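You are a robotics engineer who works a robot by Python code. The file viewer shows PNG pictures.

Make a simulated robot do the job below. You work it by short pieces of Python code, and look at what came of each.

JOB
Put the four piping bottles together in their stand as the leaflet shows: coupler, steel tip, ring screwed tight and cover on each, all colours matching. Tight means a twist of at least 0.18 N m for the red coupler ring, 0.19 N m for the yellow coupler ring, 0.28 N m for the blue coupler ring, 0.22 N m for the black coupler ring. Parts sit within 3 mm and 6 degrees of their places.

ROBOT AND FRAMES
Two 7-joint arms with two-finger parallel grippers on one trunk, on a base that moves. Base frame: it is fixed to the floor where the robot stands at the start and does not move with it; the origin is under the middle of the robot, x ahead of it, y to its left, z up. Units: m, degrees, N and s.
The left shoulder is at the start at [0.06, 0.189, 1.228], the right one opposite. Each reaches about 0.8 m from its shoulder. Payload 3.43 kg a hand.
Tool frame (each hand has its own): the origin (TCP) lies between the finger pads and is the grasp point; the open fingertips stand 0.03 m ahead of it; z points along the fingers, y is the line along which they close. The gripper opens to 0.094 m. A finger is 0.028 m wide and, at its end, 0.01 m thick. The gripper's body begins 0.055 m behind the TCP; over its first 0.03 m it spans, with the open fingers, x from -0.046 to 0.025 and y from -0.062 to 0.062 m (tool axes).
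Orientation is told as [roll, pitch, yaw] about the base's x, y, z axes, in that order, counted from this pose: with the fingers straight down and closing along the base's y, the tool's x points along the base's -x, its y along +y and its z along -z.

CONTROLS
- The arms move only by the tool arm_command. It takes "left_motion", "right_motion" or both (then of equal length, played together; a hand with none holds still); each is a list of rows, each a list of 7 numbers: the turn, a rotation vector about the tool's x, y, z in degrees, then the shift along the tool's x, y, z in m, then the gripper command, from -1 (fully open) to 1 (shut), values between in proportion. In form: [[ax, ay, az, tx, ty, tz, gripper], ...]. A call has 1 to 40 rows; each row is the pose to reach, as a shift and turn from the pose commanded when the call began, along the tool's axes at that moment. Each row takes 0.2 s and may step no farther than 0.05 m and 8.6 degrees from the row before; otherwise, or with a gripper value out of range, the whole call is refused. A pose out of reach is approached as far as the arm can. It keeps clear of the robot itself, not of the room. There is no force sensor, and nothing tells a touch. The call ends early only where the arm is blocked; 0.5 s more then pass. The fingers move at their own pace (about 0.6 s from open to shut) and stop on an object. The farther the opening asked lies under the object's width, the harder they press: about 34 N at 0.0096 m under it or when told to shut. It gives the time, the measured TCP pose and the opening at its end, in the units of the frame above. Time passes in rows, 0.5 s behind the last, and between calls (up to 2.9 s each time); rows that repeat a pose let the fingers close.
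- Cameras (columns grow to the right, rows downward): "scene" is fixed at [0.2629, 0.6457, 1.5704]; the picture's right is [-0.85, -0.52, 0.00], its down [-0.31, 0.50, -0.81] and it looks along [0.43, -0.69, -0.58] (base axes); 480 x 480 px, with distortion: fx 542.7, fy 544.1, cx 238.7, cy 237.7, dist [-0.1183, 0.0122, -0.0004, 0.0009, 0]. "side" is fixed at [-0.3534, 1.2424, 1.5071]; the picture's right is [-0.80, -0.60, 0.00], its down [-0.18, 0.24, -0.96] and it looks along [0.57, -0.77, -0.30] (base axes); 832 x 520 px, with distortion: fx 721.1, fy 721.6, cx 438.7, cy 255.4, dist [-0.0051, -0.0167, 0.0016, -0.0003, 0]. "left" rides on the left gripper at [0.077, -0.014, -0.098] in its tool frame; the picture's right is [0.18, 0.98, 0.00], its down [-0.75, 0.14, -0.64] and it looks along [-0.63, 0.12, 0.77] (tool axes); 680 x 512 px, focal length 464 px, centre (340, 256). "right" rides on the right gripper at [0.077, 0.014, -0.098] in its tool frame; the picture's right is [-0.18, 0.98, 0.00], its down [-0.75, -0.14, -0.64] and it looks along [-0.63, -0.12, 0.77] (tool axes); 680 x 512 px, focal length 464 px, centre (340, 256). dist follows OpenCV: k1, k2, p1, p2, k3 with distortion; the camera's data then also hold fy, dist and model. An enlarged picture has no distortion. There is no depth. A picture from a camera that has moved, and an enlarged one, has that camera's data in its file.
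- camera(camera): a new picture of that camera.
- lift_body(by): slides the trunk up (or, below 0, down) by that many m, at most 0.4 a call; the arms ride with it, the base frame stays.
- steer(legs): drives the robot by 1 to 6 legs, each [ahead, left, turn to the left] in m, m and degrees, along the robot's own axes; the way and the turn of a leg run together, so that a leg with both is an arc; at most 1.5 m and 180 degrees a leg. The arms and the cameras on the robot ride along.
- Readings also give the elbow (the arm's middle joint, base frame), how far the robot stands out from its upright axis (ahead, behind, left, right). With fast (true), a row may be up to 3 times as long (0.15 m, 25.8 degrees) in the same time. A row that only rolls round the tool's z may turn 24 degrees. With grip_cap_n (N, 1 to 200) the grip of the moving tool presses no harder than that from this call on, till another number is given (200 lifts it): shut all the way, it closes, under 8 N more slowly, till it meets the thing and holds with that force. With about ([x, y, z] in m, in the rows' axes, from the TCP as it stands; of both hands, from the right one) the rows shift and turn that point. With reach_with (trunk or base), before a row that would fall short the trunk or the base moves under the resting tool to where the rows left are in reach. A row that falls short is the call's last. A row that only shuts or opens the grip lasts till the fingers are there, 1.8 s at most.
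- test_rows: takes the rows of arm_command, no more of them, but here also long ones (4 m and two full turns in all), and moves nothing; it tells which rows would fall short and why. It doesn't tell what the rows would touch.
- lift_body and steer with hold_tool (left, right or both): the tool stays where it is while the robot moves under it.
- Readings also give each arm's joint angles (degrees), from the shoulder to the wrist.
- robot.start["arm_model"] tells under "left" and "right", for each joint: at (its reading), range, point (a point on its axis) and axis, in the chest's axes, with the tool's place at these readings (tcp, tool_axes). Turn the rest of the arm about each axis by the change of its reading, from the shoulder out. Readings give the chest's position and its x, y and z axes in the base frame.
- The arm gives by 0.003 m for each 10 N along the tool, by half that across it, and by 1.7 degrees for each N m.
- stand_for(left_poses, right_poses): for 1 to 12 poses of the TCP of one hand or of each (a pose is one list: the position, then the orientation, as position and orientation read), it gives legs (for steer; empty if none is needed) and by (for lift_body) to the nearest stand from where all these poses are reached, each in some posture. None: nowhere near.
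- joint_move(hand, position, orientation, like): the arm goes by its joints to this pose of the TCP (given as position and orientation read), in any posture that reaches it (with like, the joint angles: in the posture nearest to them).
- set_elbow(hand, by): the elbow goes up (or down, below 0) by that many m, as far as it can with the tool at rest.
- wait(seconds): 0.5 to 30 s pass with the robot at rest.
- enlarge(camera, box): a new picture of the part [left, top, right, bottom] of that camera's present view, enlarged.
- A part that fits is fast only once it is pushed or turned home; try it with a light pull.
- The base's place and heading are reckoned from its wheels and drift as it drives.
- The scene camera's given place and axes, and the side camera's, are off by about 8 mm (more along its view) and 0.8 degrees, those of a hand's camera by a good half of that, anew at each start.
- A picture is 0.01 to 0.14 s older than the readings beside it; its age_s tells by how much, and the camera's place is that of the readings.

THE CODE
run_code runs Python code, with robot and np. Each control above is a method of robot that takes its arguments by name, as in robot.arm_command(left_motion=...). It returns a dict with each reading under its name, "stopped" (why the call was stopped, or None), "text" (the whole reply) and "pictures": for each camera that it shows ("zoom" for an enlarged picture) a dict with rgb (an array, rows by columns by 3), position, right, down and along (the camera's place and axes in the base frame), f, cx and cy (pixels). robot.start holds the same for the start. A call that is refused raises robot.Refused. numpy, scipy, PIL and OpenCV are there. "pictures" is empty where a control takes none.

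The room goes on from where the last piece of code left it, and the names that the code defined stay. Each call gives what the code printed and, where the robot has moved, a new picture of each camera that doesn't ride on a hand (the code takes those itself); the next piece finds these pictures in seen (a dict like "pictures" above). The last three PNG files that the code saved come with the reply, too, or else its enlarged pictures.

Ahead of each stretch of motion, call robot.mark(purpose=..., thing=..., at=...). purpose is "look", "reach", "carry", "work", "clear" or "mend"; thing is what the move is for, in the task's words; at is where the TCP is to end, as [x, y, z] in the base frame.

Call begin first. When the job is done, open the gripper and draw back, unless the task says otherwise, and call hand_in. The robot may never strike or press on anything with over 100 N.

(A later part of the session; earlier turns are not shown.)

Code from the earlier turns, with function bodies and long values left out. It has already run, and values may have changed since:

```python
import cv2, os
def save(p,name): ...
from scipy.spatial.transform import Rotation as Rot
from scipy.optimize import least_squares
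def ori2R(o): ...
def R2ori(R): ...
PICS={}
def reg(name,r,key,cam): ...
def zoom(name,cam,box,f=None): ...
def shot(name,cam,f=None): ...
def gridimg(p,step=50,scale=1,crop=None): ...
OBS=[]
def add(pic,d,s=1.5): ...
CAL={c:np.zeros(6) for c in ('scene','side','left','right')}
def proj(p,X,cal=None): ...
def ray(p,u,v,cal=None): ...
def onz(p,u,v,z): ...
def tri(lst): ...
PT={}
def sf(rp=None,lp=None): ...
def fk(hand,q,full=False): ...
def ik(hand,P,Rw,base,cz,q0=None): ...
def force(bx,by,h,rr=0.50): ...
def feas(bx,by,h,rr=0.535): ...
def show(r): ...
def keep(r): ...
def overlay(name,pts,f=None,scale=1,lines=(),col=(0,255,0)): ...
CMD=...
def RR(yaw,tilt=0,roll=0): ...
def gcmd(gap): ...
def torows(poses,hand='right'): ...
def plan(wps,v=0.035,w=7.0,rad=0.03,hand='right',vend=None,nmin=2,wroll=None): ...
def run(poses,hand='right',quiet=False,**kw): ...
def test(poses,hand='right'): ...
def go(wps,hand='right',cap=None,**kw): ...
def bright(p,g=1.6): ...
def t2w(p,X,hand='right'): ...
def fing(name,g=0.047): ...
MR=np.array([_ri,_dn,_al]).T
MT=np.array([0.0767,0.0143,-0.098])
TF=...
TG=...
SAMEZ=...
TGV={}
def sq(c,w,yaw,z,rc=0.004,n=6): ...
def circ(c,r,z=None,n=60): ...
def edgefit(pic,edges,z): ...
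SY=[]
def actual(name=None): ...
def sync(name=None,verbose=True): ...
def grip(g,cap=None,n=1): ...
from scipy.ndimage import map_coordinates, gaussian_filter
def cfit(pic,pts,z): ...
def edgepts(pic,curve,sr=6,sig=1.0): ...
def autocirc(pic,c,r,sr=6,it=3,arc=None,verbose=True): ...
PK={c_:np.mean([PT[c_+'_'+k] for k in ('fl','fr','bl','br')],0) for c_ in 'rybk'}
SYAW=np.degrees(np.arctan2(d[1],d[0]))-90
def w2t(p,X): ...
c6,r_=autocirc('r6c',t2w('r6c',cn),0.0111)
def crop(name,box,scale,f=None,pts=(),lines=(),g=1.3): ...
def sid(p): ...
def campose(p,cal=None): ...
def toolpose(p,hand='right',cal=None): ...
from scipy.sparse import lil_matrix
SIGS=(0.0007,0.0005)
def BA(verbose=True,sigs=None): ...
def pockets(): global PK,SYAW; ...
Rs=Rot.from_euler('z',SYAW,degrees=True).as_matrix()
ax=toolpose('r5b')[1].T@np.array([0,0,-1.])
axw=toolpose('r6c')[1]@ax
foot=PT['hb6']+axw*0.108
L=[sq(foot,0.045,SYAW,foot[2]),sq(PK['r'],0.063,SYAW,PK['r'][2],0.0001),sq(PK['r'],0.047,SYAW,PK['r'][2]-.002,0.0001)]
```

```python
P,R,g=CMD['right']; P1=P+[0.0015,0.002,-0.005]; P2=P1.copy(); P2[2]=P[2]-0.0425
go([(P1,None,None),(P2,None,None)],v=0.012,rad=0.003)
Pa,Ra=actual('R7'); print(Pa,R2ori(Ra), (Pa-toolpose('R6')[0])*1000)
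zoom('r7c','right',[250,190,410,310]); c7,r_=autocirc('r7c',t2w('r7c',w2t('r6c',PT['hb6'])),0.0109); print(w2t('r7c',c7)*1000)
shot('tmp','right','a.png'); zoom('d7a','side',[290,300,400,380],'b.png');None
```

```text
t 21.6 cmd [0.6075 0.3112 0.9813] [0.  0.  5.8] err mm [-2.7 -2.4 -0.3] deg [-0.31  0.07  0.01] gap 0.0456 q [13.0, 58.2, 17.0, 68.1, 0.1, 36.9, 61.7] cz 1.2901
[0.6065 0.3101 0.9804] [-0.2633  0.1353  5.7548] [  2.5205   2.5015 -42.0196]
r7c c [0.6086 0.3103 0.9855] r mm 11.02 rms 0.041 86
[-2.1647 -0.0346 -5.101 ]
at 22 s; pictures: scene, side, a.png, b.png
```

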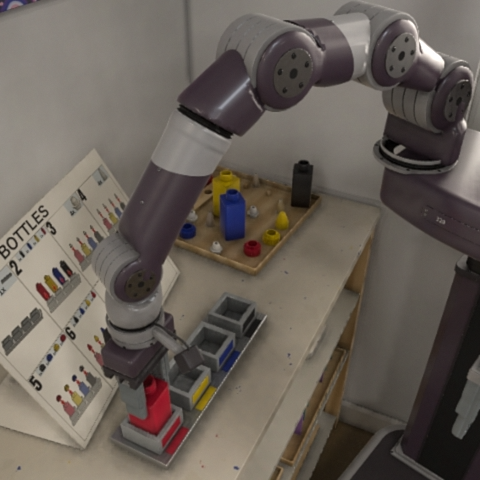

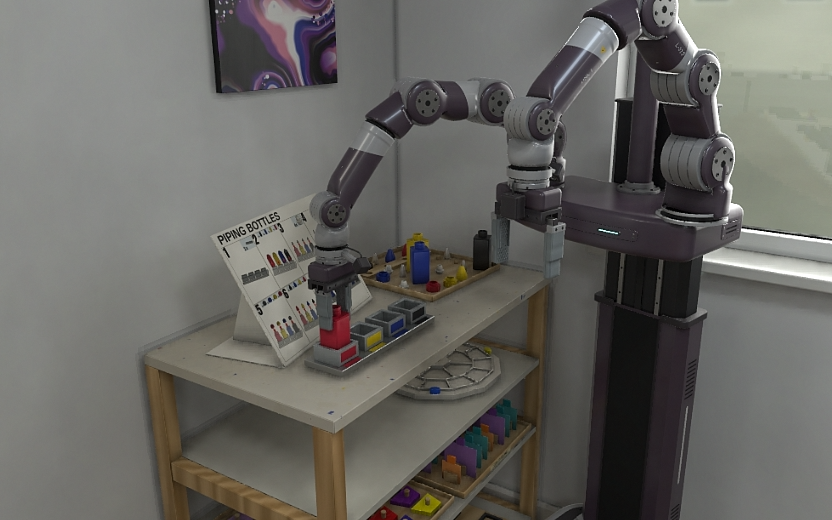

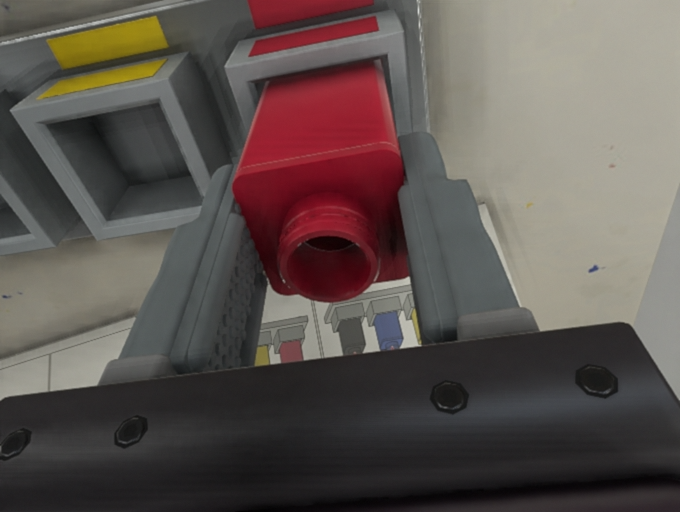

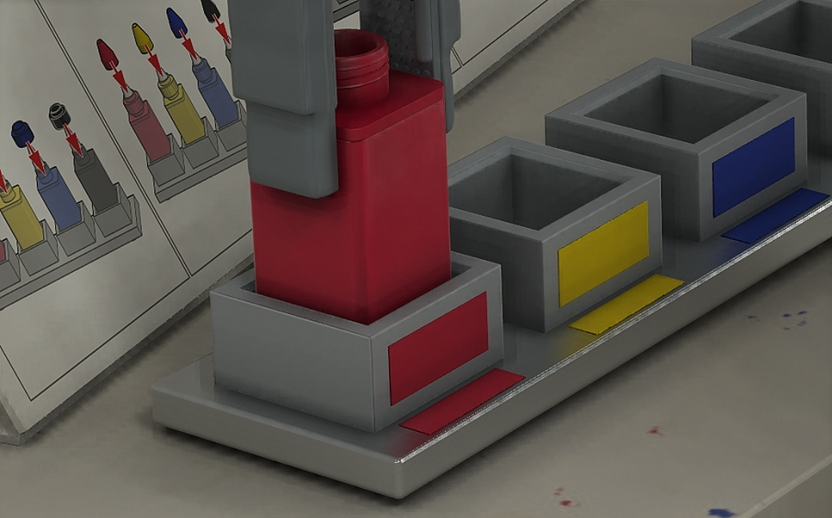

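```python
E=edgefit('r3d',[((285,143),(420,43)),((455,52),(543,152)),((540,180),(410,259)),((378,256),(283,170))],0.9592); print([round(e[2],1) for e in E])
yy=np.mean([e[2] for e in E]); yy=yy-90 if yy>45 else yy
for n in ('bo_b','bo_k'): print(n,PT[n])
P=CMD['right'][0]
robot.mark(purpose='clear',thing='red bottle',at=[float(P[0]),float(P[1]),1.05])
grip(gcmd(0.068))
zoom('d7b','side',[290,300,400,380]); zoom('r7d','right',[250,190,410,310]); c7b,r_=autocirc('r7d',c7,0.0109,10)
a=PICS['d7a']['rgb'][120:150,340:450].astype(np.float32).mean(2); b=PICS['d7b']['rgb'][120:150,340:450].astype(np.float32).mean(2); print(cv2.phaseCorrelate(a,b))
c=PT['bo_y']
robot.mark(purpose='reach',thing='yellow bottle',at=[float(c[0]),float(c[1]),0.968])
go([((P[0],P[1],1.06),None,None),((0.70,0.0,1.085),RR(0),None),((c[0]-0.001,c[1]+0.001,1.05),RR(yy),None)],v=0.04,rad=0.05)
Pa,Ra=actual('R8'); print(Pa,R2ori(Ra)); shot('tmp','right','a.png')
zoom('r8a','right',[230,40,450,206]); c8,r_=autocirc('r8a',c,0.0109,10)
overlay('r8a',[],'b.png',lines=[sq(c8,0.045,yy,0.9592),circ(c8,r_)])
zoom('d8a','side',[290,300,400,380],'c.png');None
```

```text
[np.float64(80.4), np.float64(78.9), np.float64(77.9), np.float64(80.5)]
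bo_b [ 0.7862 -0.1811  0.9752]
bo_k [ 0.7195 -0.3807  0.9751]
t 22.2 cmd [0.6075 0.3112 0.9813] [0.  0.  5.8] err mm [ 0.  -2.1 -0.4] deg [-0.32  0.17 -0.09] gap 0.0685 q [13.2, 58.3, 16.9, 67.9, 0.2, 37.1, 61.5] cz 1.29
r7d c [0.6087 0.31   0.9855] r mm 11.14 rms 0.037 86
((0.7713889939230967, 0.8380673003314918), 0.5616221870316399)
t 26.7 cmd [ 0.8413 -0.2412  1.05  ] [  0.    0.  -10.6] err mm [-3.8 -1.6 -3.1] deg [-0.03  0.41  0.08] gap 0.0685 q [94.2, 38.2, 23.1, 85.6, -0.2, 33.3, -3.0] cz 1.291
[ 0.8393 -0.2422  1.0484] [ -0.1321   0.3254 -10.5481]
r8a c [ 0.8434 -0.242   0.9753] r mm 11.88 rms 0.253 82
at 27 s; pictures: scene, side, a.png, b.png, c.png
```

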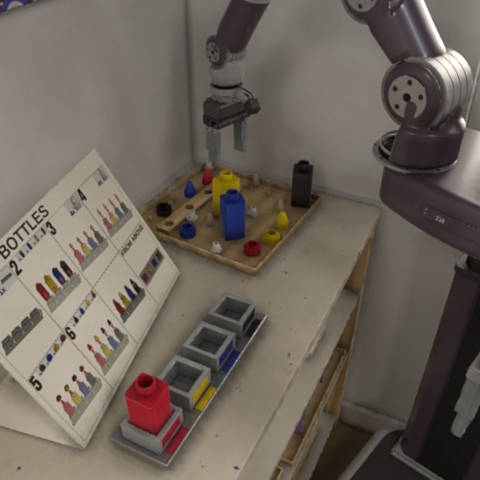

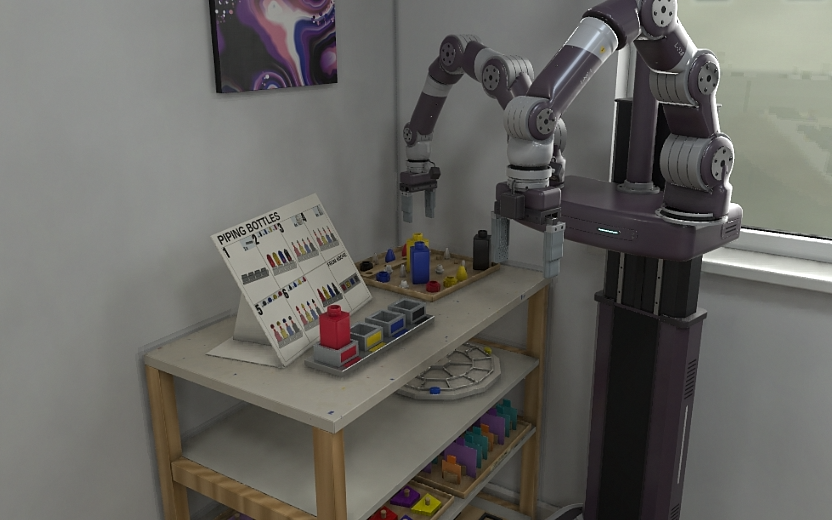

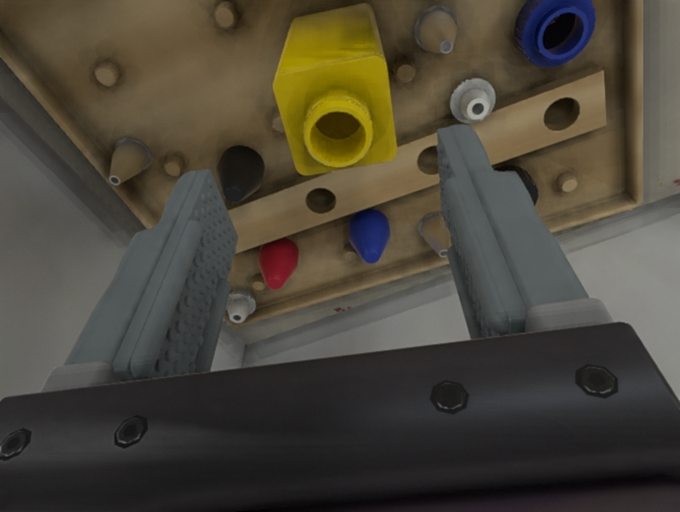

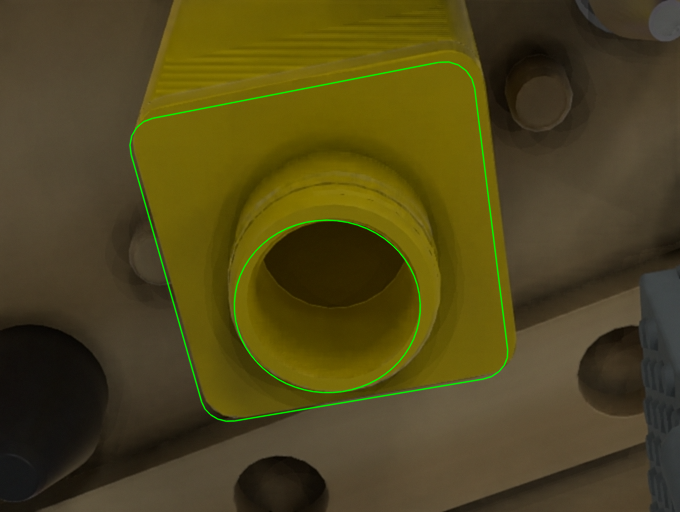

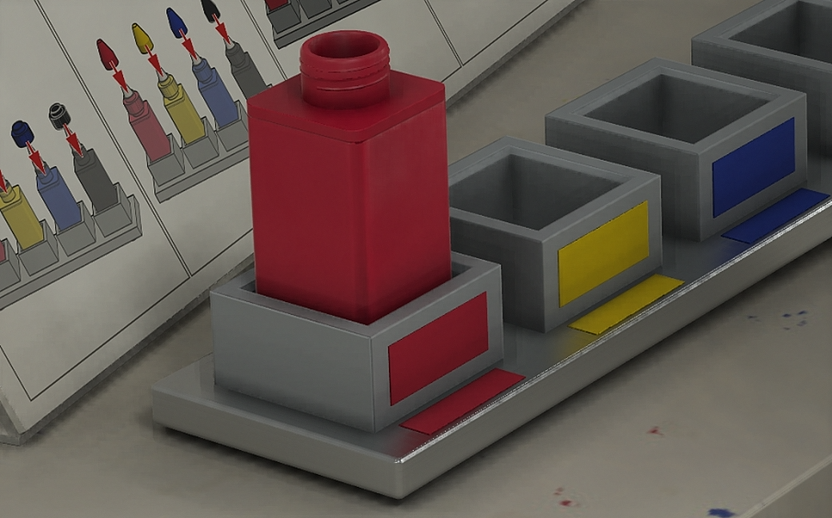

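```python
ZN=[0]
def zat(cam,X,half=None,base=None):
    """enlarged picture round the world point X"""
    ZN[0]+=1; nm='z%d'%ZN[0]
    b=base or {'scene':'S0','side':'D0'}.get(cam)
    if b is None: shot('tmp',cam); b='tmp'
    p=PICS[b]; H,W=p['rgb'].shape[:2]; u,v=proj(p,np.array(X))
    hw=half or W/12; hh=hw*H/W
    u=np.clip(u,hw,W-hw); v=np.clip(v,hh,H-hh)
    zoom(nm,cam,[round(u-hw),round(v-hh),round(u+hw),round(v+hh)]); return nm
def tile(name,X,size=160,scale=2,pts=(),lines=(),label=None,g=1.5):
    p=PICS[name]; u,v=proj(p,np.array(X)); H,W=p['rgb'].shape[:2]
    x0=int(np.clip(u-size/2,0,W-size)); y0=int(np.clip(v-size/2,0,H-size))
    im=crop(name,[x0,y0,x0+size,y0+size],scale,None,pts,lines,g)
    cv2.putText(im,'%s %s (%d,%d)x%g'%(label or '',name,x0,y0,scale),(3,12),cv2.FONT_HERSHEY_SIMPLEX,0.4,(255,255,255),1,cv2.LINE_AA); return im
def montage(ims,f,cols=4):
    h=max(i.shape[0] for i in ims); w=max(i.shape[1] for i in ims); rows=-(-len(ims)//cols)
    M=np.zeros((rows*h,min(cols,len(ims))*w,3),np.uint8)
    for k,i in enumerate(ims): M[k//cols*h:k//cols*h+i.shape[0],k%cols*w:k%cols*w+i.shape[1]]=i
    save(M,f)
PT['cv_k']=onz('r3a',192,305,0.9022)
c8,r_,_=cfit('r8a',[(330,220),(249,305),(335,377),(421,298),(265,255),(405,255)],0.9753); c8,r_=autocirc('r8a',c8,r_,3)
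add('r8a',dict(bo_y=tuple(proj('r8a',c8))))
ims=[];ZZ={}
for k in ('tp4','cv_k','cv_r','cv_b','cp4','tp2','cp3','rg_b'):
    ZZ[k]=zat('right',PT[k],base='R8'); ims.append(tile(ZZ[k],PT[k],300,1,pts=[PT[k]],label=k))
montage(ims,'a.png')
```

```text
r8a c [ 0.8429 -0.2406  0.9753] r mm 10.74 rms 0.099 90
at 27 s; pictures: a.png
```

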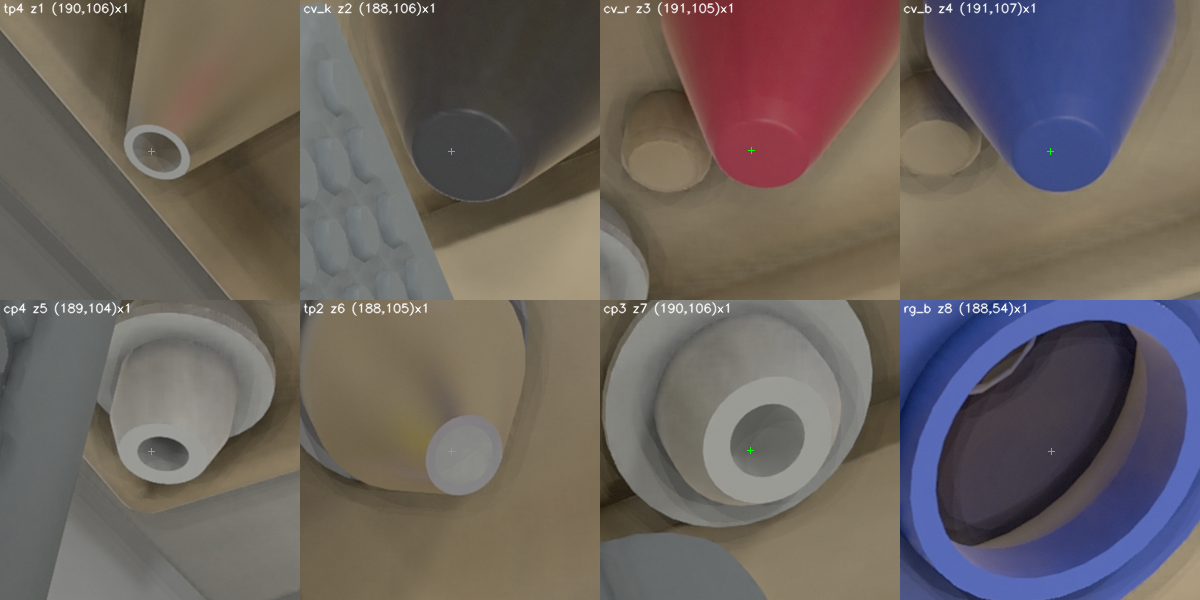

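```python
for k,(x0,y0),(u,v) in [('tp4',(190,106),(157,152)),('cv_k',(188,106),(167,156)),('cv_r',(191,105),(165,153)),('cv_b',(191,107),(162,154)),('cp4',(189,104),(163,153)),('tp2',(188,105),(164,155)),('cp3',(190,106),(167,140)),('rg_b',(188,54),(163,150))]:
    add(ZZ[k],{k:(x0+u,y0+v)},2)
cb,_=autocirc(ZZ['rg_b'],onz(ZZ['rg_b'],351,204,PT['rg_b'][2]),0.009,10); add(ZZ['rg_b'],dict(rg_b=tuple(proj(ZZ['rg_b'],cb))),2)
add('r7d',dict(n_r=tuple(proj('r7d',c7b))),2)
n1=zat('scene',c7b); n2=zat('side',c7b)
for n in (n1,n2):
    cc,_=autocirc(n,c7b,0.0108,4); add(n,dict(n_r=tuple(proj(n,cc))))
BA(1)
montage([tile(n,PT['n_r'],200,2,lines=[circ(PT['n_r'],0.0108)]) for n in (n1,n2)],'a.png')
for k in PT:
    if k[1]!='_' or k[0]=='n': print(k,PT[k],[round(float(np.linalg.norm(proj(o[0],PT[k])-o[2:4])),1) for o in OBS if o[1]==k])
```

```text
z8 c [ 0.871  -0.1265  0.8875] r mm 9.7 rms 0.153 69
z9 c [0.6091 0.3098 0.9855] r mm 10.88 rms 0.073 90
z10 c [0.6111 0.3076 0.9855] r mm 11.89 rms 0.281 88
cost 41.3
scene [-0.26 -0.5  -0.49] [12.46  6.27  1.43]
side [-0.06 -0.63 -0.41] [ 9.54  1.91 -8.12]
right [-0.34  0.03  0.29] [ 3.27 -2.29  1.8 ]
[0.4848 0.0547 1.3668] [ 0.01 -0.01  0.01] [0.2  0.04 0.05]
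[0.5268 0.3143 1.121 ] [ 0.    0.02 -0.01] [-0.44 -0.12 -0.45]
[0.5304 0.3177 1.0793] [ 0. -0.  0.] [0.19 0.2  0.14]
[ 0.7338 -0.3944  1.2115] [ 0.01  0.   -0.02] [-0.11  0.13 -0.15]
[ 0.7538 -0.3816  1.0674] [ 0.   -0.02  0.  ] [0.43 0.11 0.77]
[ 0.7671 -0.214   1.1468] [-0.    0.01 -0.01] [-0.22 -0.38 -0.23]
tip [0.0139 0.0472 0.0298]
bo_b [ 0.7868 -0.1807  0.9743] [0.7, 0.7, 0.8, 0.6]
bo_r [ 0.8177 -0.3356  0.9743] [0.7, 2.6, 0.9, 0.5, 0.8]
bo_y [ 0.843  -0.2413  0.9744] [1.3, 0.8, 2.5, 0.9, 0.3, 0.6]
cp1 [ 0.7802 -0.1075  0.8888] [0.3, 0.5]
cp2 [ 0.787  -0.269   0.8888] [0.6, 0.3, 0.6, 0.4]
cp3 [ 0.8935 -0.1764  0.889 ] [1.5, 1.4, 0.7]
cv_b [ 0.9656 -0.2652  0.9013] [0.4, 0.2, 0.6, 0.4]
cv_y [ 0.71   -0.2665  0.9013] [0.3, 0.8]
rg_b [ 0.871  -0.1273  0.8868] [0.9, 0.9, 0.7, 0.4]
rg_k [ 0.9693 -0.1668  0.8866] [0.4, 0.2, 0.4]
rg_r [ 0.7167 -0.1499  0.8866] [0.9, 1.0, 1.1]
rg_y [ 0.7029 -0.2062  0.8865] [1.0, 0.8, 0.7]
sp1 [0.7293 0.0673 0.859 ] [23.6]
sp2 [ 0.5858 -0.0132  0.8895] []
tp1 [ 0.7414 -0.3183  0.8989] [0.2, 0.5]
tp2 [ 0.8508 -0.1864  0.8987] [1.2, 1.0, 0.1]
tp3 [ 0.9825 -0.2182  0.8989] [1.2, 0.5, 0.3]
bo_k [ 0.7203 -0.38    0.9742] [0.8, 0.9]
cv_r [ 0.964  -0.3379  0.9012] [0.5, 0.8, 0.5]
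h2 [ 0.9269 -0.2871  0.8744] [0.1, 0.1]
h3 [ 0.9249 -0.2072  0.8744] [0.1, 0.2]
h4 [ 0.9225 -0.1275  0.8744] [0.2, 0.2]
cp4 [ 0.9967 -0.39    0.8887] [0.5, 0.3, 0.7]
tp4 [ 0.8531 -0.3909  0.899 ] [1.5, 0.7, 1.0]
hb6 [0.6062 0.3078 1.0269] [0.8, 0.6, 0.2]
cv_k [ 0.8872 -0.3284  0.9013] [1.1, 0.5]
n_r [0.6083 0.3103 0.9861] [0.3, 0.6, 0.7]
at 27 s; pictures: a.png
```

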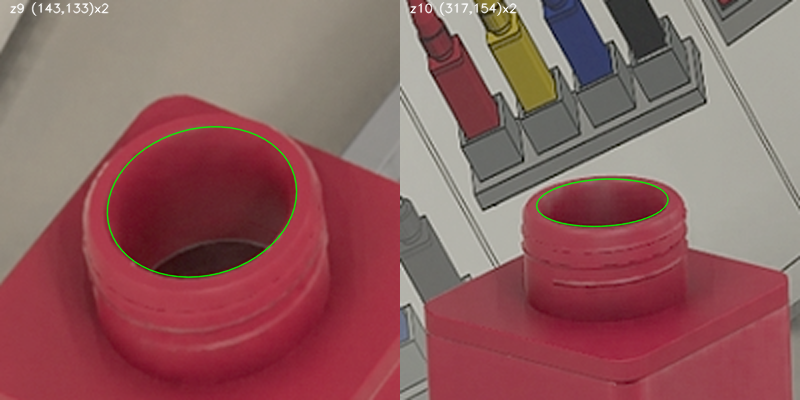

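```python
def cfit(pic,pts,z,rfix=None):
    X=np.array([onz(pic,u,v,z) for u,v in pts])[:,:2]
    def f(x):
        r=(np.linalg.norm(X-x[:2],axis=1)-x[2])*1000
        return r if rfix is None else np.r_[r,(x[2]-rfix)*1e4*np.ones(len(X))]
    s=least_squares(f,np.r_[X.mean(0),rfix or np.linalg.norm(X-X.mean(0),axis=1).mean()],loss='soft_l1',f_scale=0.1,x_scale=0.001)
    return np.r_[s.x[:2],z],s.x[2],s.fun[:len(X)]
def autocirc(pic,c,r,sr=6,it=3,arc=None,verbose=True,fix=False):
    c=np.array(c,float); r0=r
    for k in range(it):
        a=np.radians(np.linspace(*(arc or (0,356)),90)); cv=np.c_[c[0]+r*np.cos(a),c[1]+r*np.sin(a),np.full(90,c[2])]
        pts,w=edgepts(pic,cv,sr if k==0 else max(2.5,sr/(1+k))); pts=pts[w>0.25*np.median(w)]
        c,r,res=cfit(pic,pts,c[2],r0 if (fix or k<it-1) else None)
    if verbose: print(pic,'c',c.round(5),'r mm',round(r*1000,2),'rms',round(float(np.median(abs(res))),3),len(pts))
    return c,r
cc,_=autocirc(n2,PT['n_r'],0.0108,2.5,fix=True); add(n2,dict(n_r=tuple(proj(n2,cc))))
def psync(pic):
    P,R=toolpose(pic); e=P-CMD['right'][0]; eo=np.degrees(Rot.from_matrix(R@CMD['right'][1].T).as_rotvec())
    SY.append((P,R,e,eo)); CMD['right'][0]=P.copy(); print('sync',(e*1000).round(2),eo.round(2))
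psync('R8')
c=PT['bo_y']; ZB=0.968
go([((c[0],c[1],1.02),None,None),((c[0],c[1],ZB),None,None)],v=0.03)
grip(1.0,cap=20)
actual('R9'); zoom('r9b','right',[250,190,410,310])
c9,r_=autocirc('r9b',PT['bo_y'],0.0109,12); cn=w2t('r9b',c9); print('in tool',cn*1000)
overlay('r9b',[],'a.png',lines=[circ(c9,r_)]);None
```

```text
z10 c [0.6089 0.3096 0.9861] r mm 10.8 rms 0.825 87
sync [-2.21 -1.47 -1.84] [-0.07  0.35  0.03]
t 28.6 cmd [ 0.843  -0.2413  0.968 ] [  0.    0.  -10.6] err mm [-0.8 -0.5 -1.4] deg [-0.04  0.31  0.08] gap 0.0685 q [93.8, 50.1, 25.3, 78.4, -0.4, 26.4, -2.4] cz 1.2909
t 30.0 cmd [ 0.843  -0.2413  0.968 ] [  0.    0.  -10.6] err mm [-0.8 -0.1 -1.4] deg [0.04 0.2  0.08] gap 0.0454 q [93.8, 50.0, 25.4, 78.5, -0.1, 26.3, -2.7] cz 1.291
r9b c [ 0.843  -0.2413  0.9744] r mm 10.92 rms 0.172 90
in tool [ 1.3166 -0.9607 -7.0967]
at 30 s; pictures: scene, side, a.png
```

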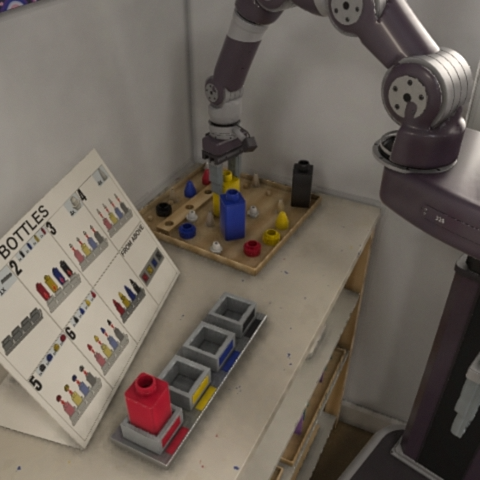

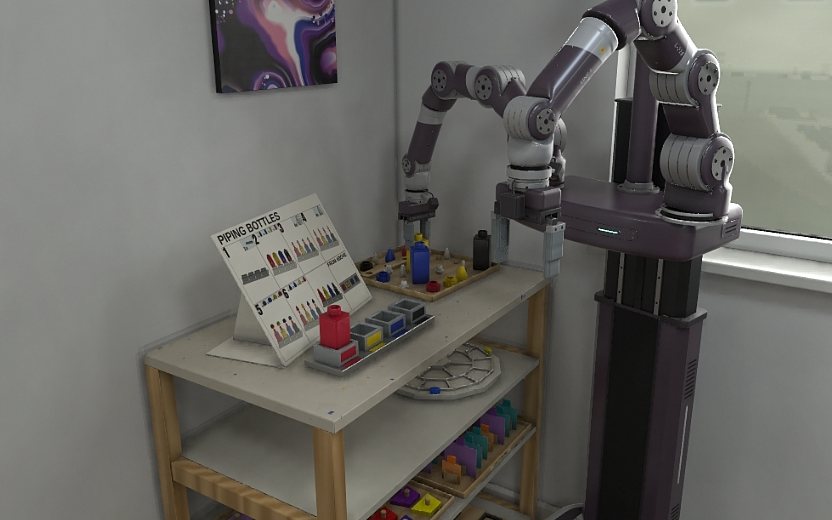

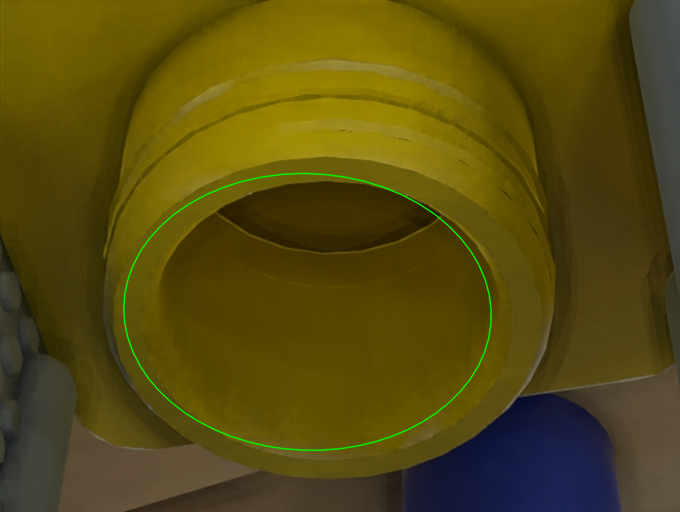

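```python
def gradim(pic,sig=1.2):
    p=PICS[pic]; key='_g%g'%sig
    if key not in p:
        im=gaussian_filter(np.sqrt(p['rgb'].astype(np.float32)+4),(sig,sig,0)); gy,gx=np.gradient(im,axis=(0,1)); p[key]=(gx,gy)
    return p[key]
def escore(pic,uv,nn,sig=1.2,cap=0.25):
    gx,gy=gradim(pic,sig); sh=uv.shape[:-1]; q=uv.reshape(-1,2).astype(np.float32); n=len(q); pad=(-n)%1000
    q=np.r_[q,np.zeros((pad,2),np.float32)].reshape(-1,1000,2)
    GX=cv2.remap(gx,q[...,0],q[...,1],cv2.INTER_LINEAR).reshape(-1,3)[:n].reshape(*sh,3); GY=cv2.remap(gy,q[...,0],q[...,1],cv2.INTER_LINEAR).reshape(-1,3)[:n].reshape(*sh,3)
    g=np.linalg.norm(GX*nn[...,:1]+GY*nn[...,1:],axis=-1)
    return np.sqrt(np.minimum(g,cap)+1e-4).mean(-1)
def hough(pic,curves,rng=30,sig=1.5):
    """best pixel shift of the projected curves"""
    uv=[];nn=[]
    for cv in curves:
        q=proj(pic,cv); tg=np.gradient(q,axis=0); n=np.c_[tg[:,1],-tg[:,0]]; uv.append(q); nn.append(n/(np.linalg.norm(n,axis=1)[:,None]+1e-9))
    uv=np.concatenate(uv); nn=np.concatenate(nn); best=np.zeros(2)
    for R_,st in ((rng,1.0),(1.5,0.25)):
        s=np.arange(-R_,R_+1e-6,st); D=np.stack(np.meshgrid(s,s),-1).reshape(-1,2)+best
        sc=escore(pic,uv[None]+D[:,None],nn[None],sig); best=D[np.argmax(sc)]
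    return best,sc.max()
def findc(pic,c,r,rng=30,arc=None,more=(),verbose=True,refine=True):
    c=np.array(c,float); a=np.radians(np.linspace(*(arc or (0,356)),90))
    mk=lambda c,r,dz=0:np.c_[c[0]+r*np.cos(a),c[1]+r*np.sin(a),np.full(90,c[2]+dz)]
    for R_ in (rng,3):
        d,sc=hough(pic,[mk(c,r)]+[mk(c,rr,dz) for rr,dz in more],R_); c=onz(pic,*(proj(pic,c)+d),c[2])
    if refine: c,r=autocirc(pic,c,r,3,2,arc,verbose)
    elif verbose: print(pic,'c',c.round(5),'score',round(float(sc),3))
    return c,r
c9,r_=findc('r9b',PT['bo_y'],0.0108); cn=w2t('r9b',c9); print('in tool',cn*1000)
overlay('r9b',[],'a.png',lines=[circ(c9,r_)])
pockets(); tg=PK['y']; Rp=RR(SYAW); off=Rp@cn
print(tg,SYAW)
```

```text
r9b c [ 0.8441 -0.2402  0.9744] r mm 10.83 rms 0.064 82
in tool [ 0.5084  0.3383 -7.1018]
[0.6158 0.2252 0.9084] 5.665617165593957
at 30 s; pictures: a.png
```

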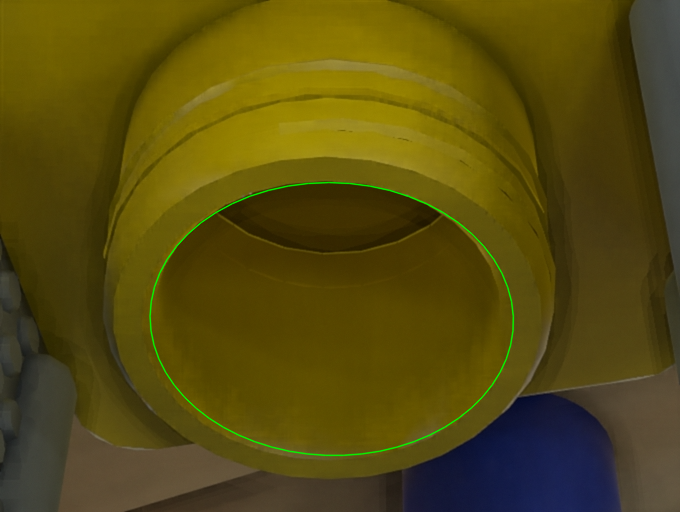

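```python
def carry_bottle(col,name,cn,via):
    tg=PK[col]; Rp=RR(SYAW); neck=np.array([tg[0],tg[1],tg[2]+0.010+0.108]); Pt=neck-Rp@cn
    robot.mark(purpose='carry',thing=name,at=[float(Pt[0]),float(Pt[1]),float(Pt[2]-0.042)])
    go(via+[((Pt[0],Pt[1],1.055),Rp,None),(Pt,None,None)],rad=0.04,v=0.04)
def check_bottle(col,cn,tag):
    actual(tag); zoom(tag+'c','right',[250,190,410,310]); c,r_=findc(tag+'c',t2w(tag+'c',cn),0.0108,8)
    zoom(tag+'a','right',[235,0,435,150])
    foot=c+toolpose(tag)[1]@np.array([0,0,0.108]); print('foot-pocket mm',(foot-PK[col])*1000)
    L=[sq(foot,0.045,SYAW,foot[2]),sq(PK[col],0.063,SYAW,PK[col][2],0.0001)]
    n1=zat('scene',foot); n2=zat('side',foot)
    overlay(n1,[],'a.png',lines=L,scale=1.5);overlay(n2,[],'b.png',lines=L);save(bright(overlay(tag+'a',[],None,lines=L),1.3),'c.png')
    return foot
P=CMD['right'][0]
carry_bottle('y','yellow bottle',cn,[((P[0],P[1],1.105),None,None),((0.70,0.0,1.10),RR(0),None)])
foot=check_bottle('y',cn,'R10')
```

```text
t 34.5 cmd [0.6164 0.2249 1.0193] [0.  0.  5.7] err mm [-0.3  1.9 -2.3] deg [ 0.11 -0.09 -0.17] gap 0.0454 q [18.8, 39.8, 26.7, 86.6, 0.0, 26.7, 56.2] cz 1.2947
R10c c [0.6164 0.2274 1.0261] r mm 10.8 rms 0.081 80
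foot-pocket mm [0.6074 2.3856 9.7326]
at 34 s; pictures: scene, side, a.png, b.png, c.png
```

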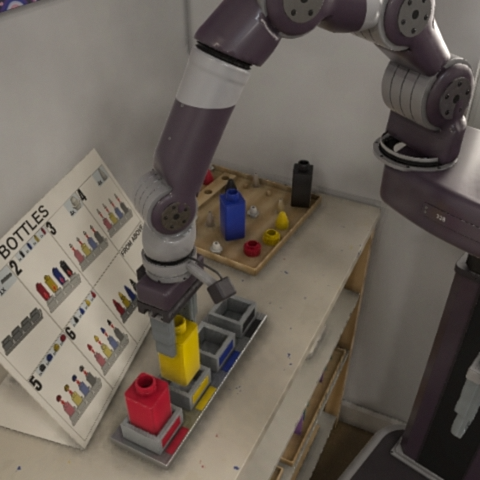

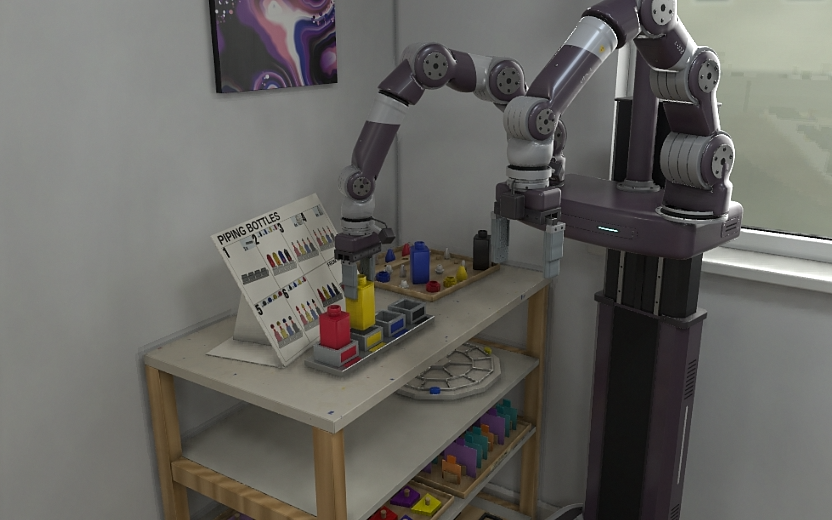

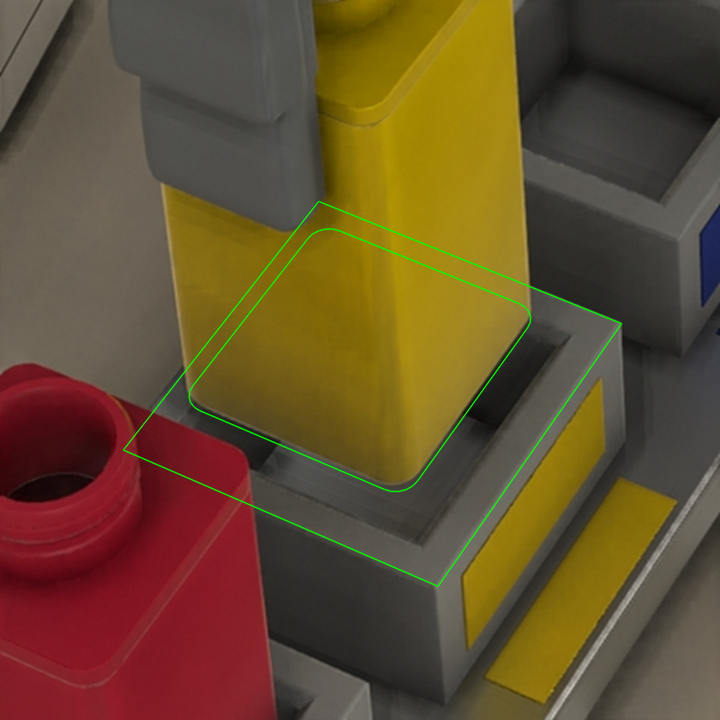

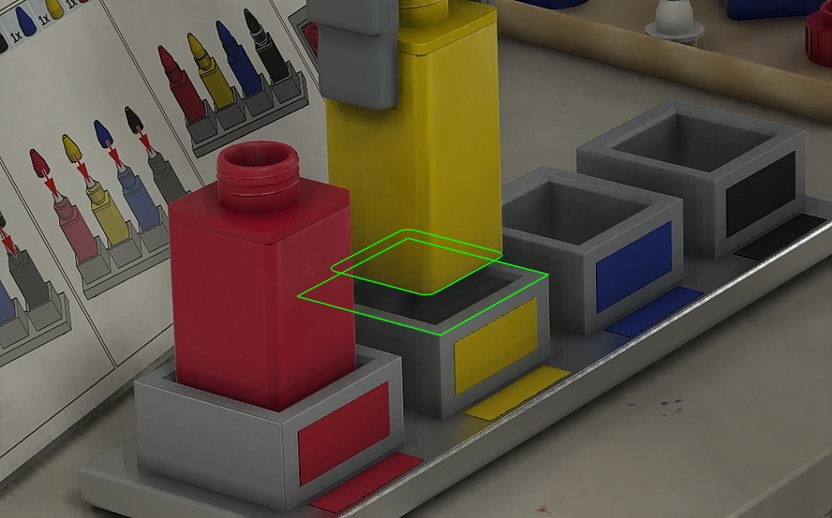

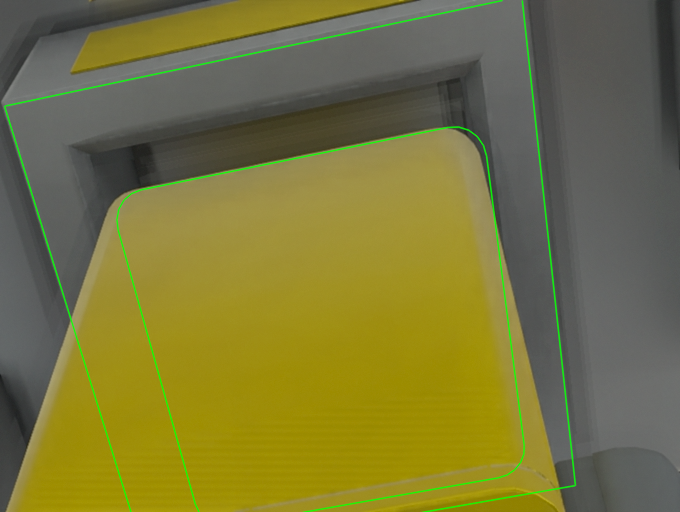

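```python
def lower(dx,dy,dz,v=0.012,first=0.004):
    P,R,g=CMD['right']; P1=P+[dx,dy,-first]; P2=P1.copy(); P2[2]=P[2]-dz
    return go([(P1,None,None),(P2,None,None)],v=v,rad=0.003)
lower(-0.0008,-0.0016,0.0415)
actual('R11'); zoom('R11c','right',[250,190,410,310]); c,r_=findc('R11c',t2w('R11c',cn),0.0108,8); print(w2t('R11c',c)*1000,(c-PK['y'])*1000)
shot('tmp','right','a.png')
zoom('s11','scene',[205,165,285,245],'b.png');None
```

```text
t 36.1 cmd [0.6156 0.2233 0.9778] [0.  0.  5.7] err mm [-0.6  1.7 -0.9] deg [ 0.11 -0.09 -0.17] gap 0.0454 q [18.8, 45.4, 28.2, 83.5, 0.0, 22.7, 56.1] cz 1.2948
R11c c [0.6156 0.2244 0.9846] r mm 10.81 rms 0.091 78
[ 0.4664  0.3648 -7.1016] [-0.1898 -0.7855 76.1542]
at 36 s; pictures: scene, side, a.png, b.png
```

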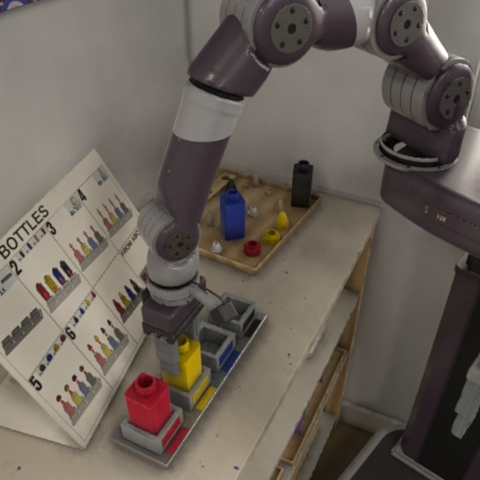

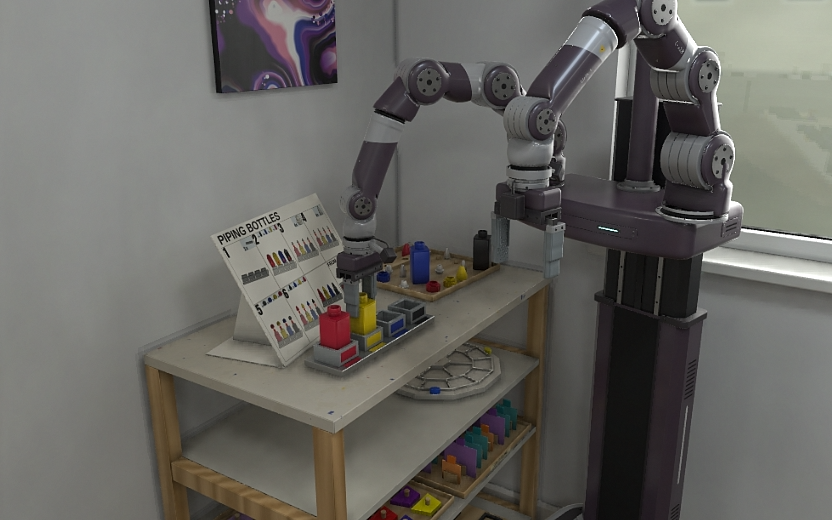

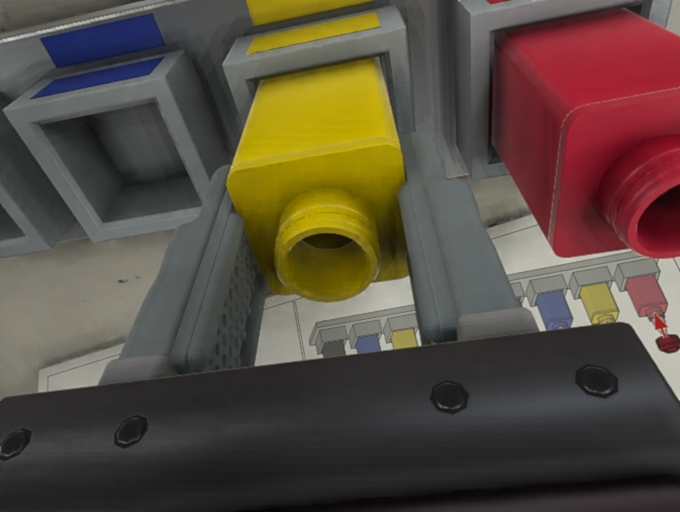

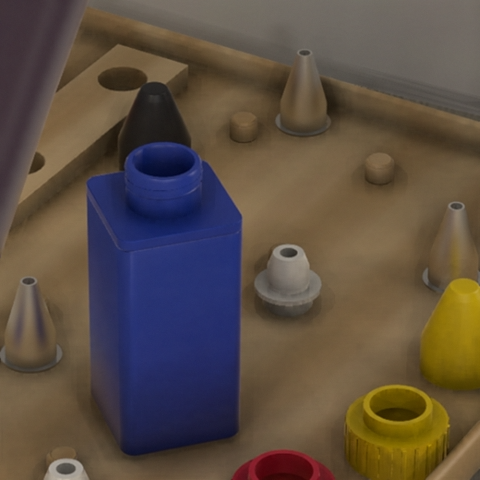

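```python
add('s11',dict(tp4=(305,52),cv_k=(154,89),tp1=(457,206),cp2=(288,252),tp2=(28,281),cp1=(66,467),cv_y=(464,286)),1.0)
E=edgefit('s11',[((127,246),(238,225)),((88,188),(117,243))],0.9585); print([round(e[2],1) for e in E])
def release(name,gap):
    P=CMD['right'][0]; robot.mark(purpose='clear',thing=name,at=[float(P[0]),float(P[1]),1.05]); grip(gcmd(gap))
release('yellow bottle',0.066)
zoom('R11d','right',[250,190,410,310]); c,r_=findc('R11d',c,0.0108,12); add('R11d',dict(n_y=tuple(proj('R11d',c))),2); PT['n_y']=c
P=CMD['right'][0]; c=PT['bo_b']; yb=-38
robot.mark(purpose='reach',thing='blue bottle',at=[float(c[0]),float(c[1]),0.968])
go([((P[0],P[1],1.06),None,None),((0.69,0.0,1.08),RR(-16),None),((c[0],c[1],1.05),RR(yb),gcmd(0.07))],v=0.04,rad=0.05)
actual('R12'); shot('tmp','right','a.png')
zoom('r12a','right',[230,40,450,206]); c12,r_=findc('r12a',c,0.0108,20)
save(bright(overlay('r12a',[],None,lines=[sq(c12,0.045,yb,c12[2]-0.016),circ(c12,r_)])),'b.png')
```

```text
[np.float64(52.0), np.float64(49.3)]
t 36.8 cmd [0.6156 0.2233 0.9778] [0.  0.  5.7] err mm [ 0.5  1.8 -2.1] deg [ 0.1   0.01 -0.17] gap 0.0661 q [18.8, 45.5, 28.2, 83.4, 0.1, 22.7, 56.0] cz 1.2946
R11d c [0.6154 0.2248 0.9846] r mm 10.79 rms 0.081 87
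t 40.3 cmd [ 0.7868 -0.1807  1.05  ] [  0.   0. -38.] err mm [ 1.7  0.8 -0.8] deg [0.14 0.02 0.3 ] gap 0.0704 q [86.8, 28.2, 30.5, 97.5, 0.3, 23.6, 31.2] cz 1.2961
r12a c [ 0.7875 -0.1818  0.9743] r mm 10.82 rms 0.099 88
at 40 s; pictures: scene, side, a.png, b.png
```

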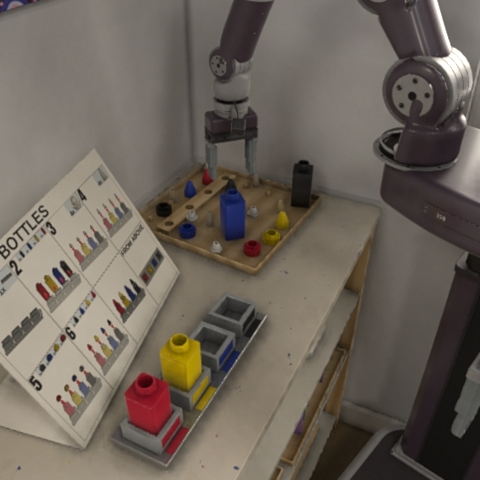

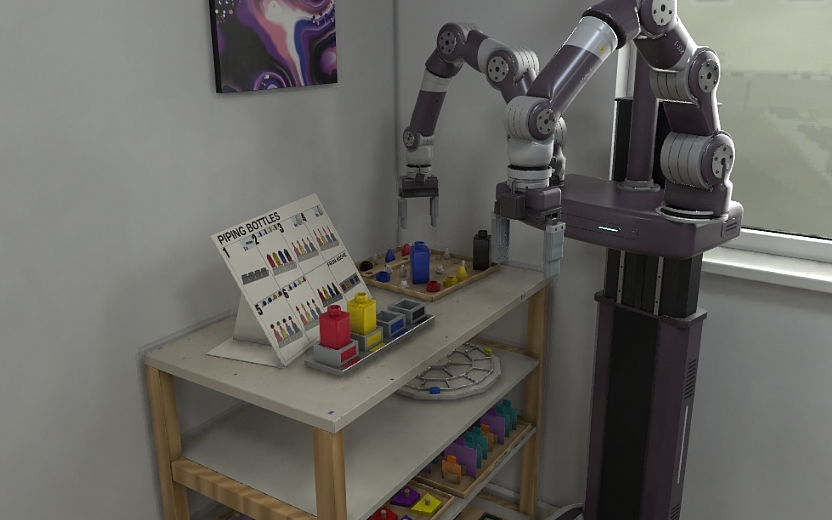

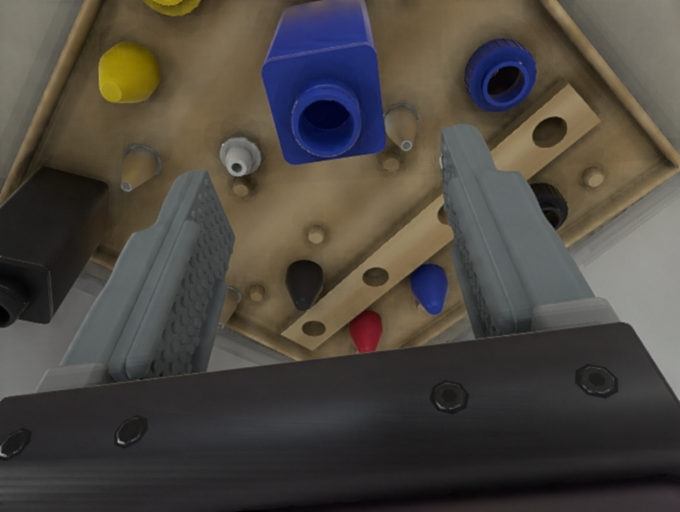

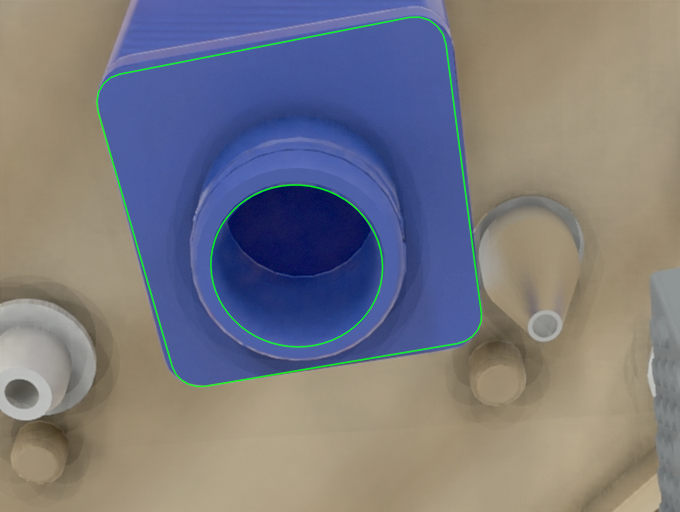

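```python
add('r12a',dict(bo_b=tuple(proj('r12a',c12))))
RAD={'tp':(0.003,[(0.0021,0)]),'cp':(0.0032,[(0.0054,0)]),'cv':(0.005,[]),'rg':(0.0095,[(0.0118,0)]),'bo':(0.0108,[]),'n_':(0.0108,[])}
def observe(base,keys,cam='right',rng=25,f='a.png',addit=True,size=300):
    ims=[];out={}
    for k in keys:
        n=zat(cam,PT[k],base=base); r0,more=RAD[k[:2]]
        c,r_=findc(n,PT[k],r0,rng,more=more,verbose=False); out[k]=(n,c,r_)
        print(k,n,((c-PT[k])*1000).round(2),'r',round(r_*1000,2))
        ims.append(tile(n,c,size,300/size,lines=[circ(c,r_)],label=k))
        if addit: add(n,{k:tuple(proj(n,c))},2 if cam=='right' else 1)
    if f: montage(ims,f)
    return out
o=observe('R12',['cv_y','tp1','cp2','tp2','rg_b','cv_k','cv_b'])
o2=observe('S0',['n_y','cp3','cp4','tp3','rg_k','cv_r','cv_b','cp1'],'scene',8,'b.png',size=100)
```

```text
cv_y z13 [ 0.82 -2.18  0.  ] r 5.11
tp1 z14 [ 0.79 -1.59  0.  ] r 3.2
cp2 z15 [ 0.68 -0.91  0.  ] r 3.4
tp2 z16 [ 0.56 -0.68  0.  ] r 3.2
rg_b z17 [ 0.31 -2.02  0.  ] r 9.57
cv_k z18 [ 1.08 -1.19  0.  ] r 5.22
cv_b z19 [ 1.23 -1.12  0.  ] r 5.24
n_y z20 [ 1.25 -0.84  0.  ] r 10.63
cp3 z21 [0.02 0.03 0.  ] r 3.45
cp4 z22 [-2.17 12.05  0.  ] r 3.75
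tp3 z23 [-0.45 -0.18  0.  ] r 2.64
rg_k z24 [0.45 0.26 0.  ] r 10.22
cv_r z25 [ 1.73  0.81 -0.  ] r 4.55
cv_b z26 [0.33 0.05 0.  ] r 5.5
cp1 z27 [-0.43  0.98  0.  ] r 3.34
at 40 s; pictures: a.png, b.png
```

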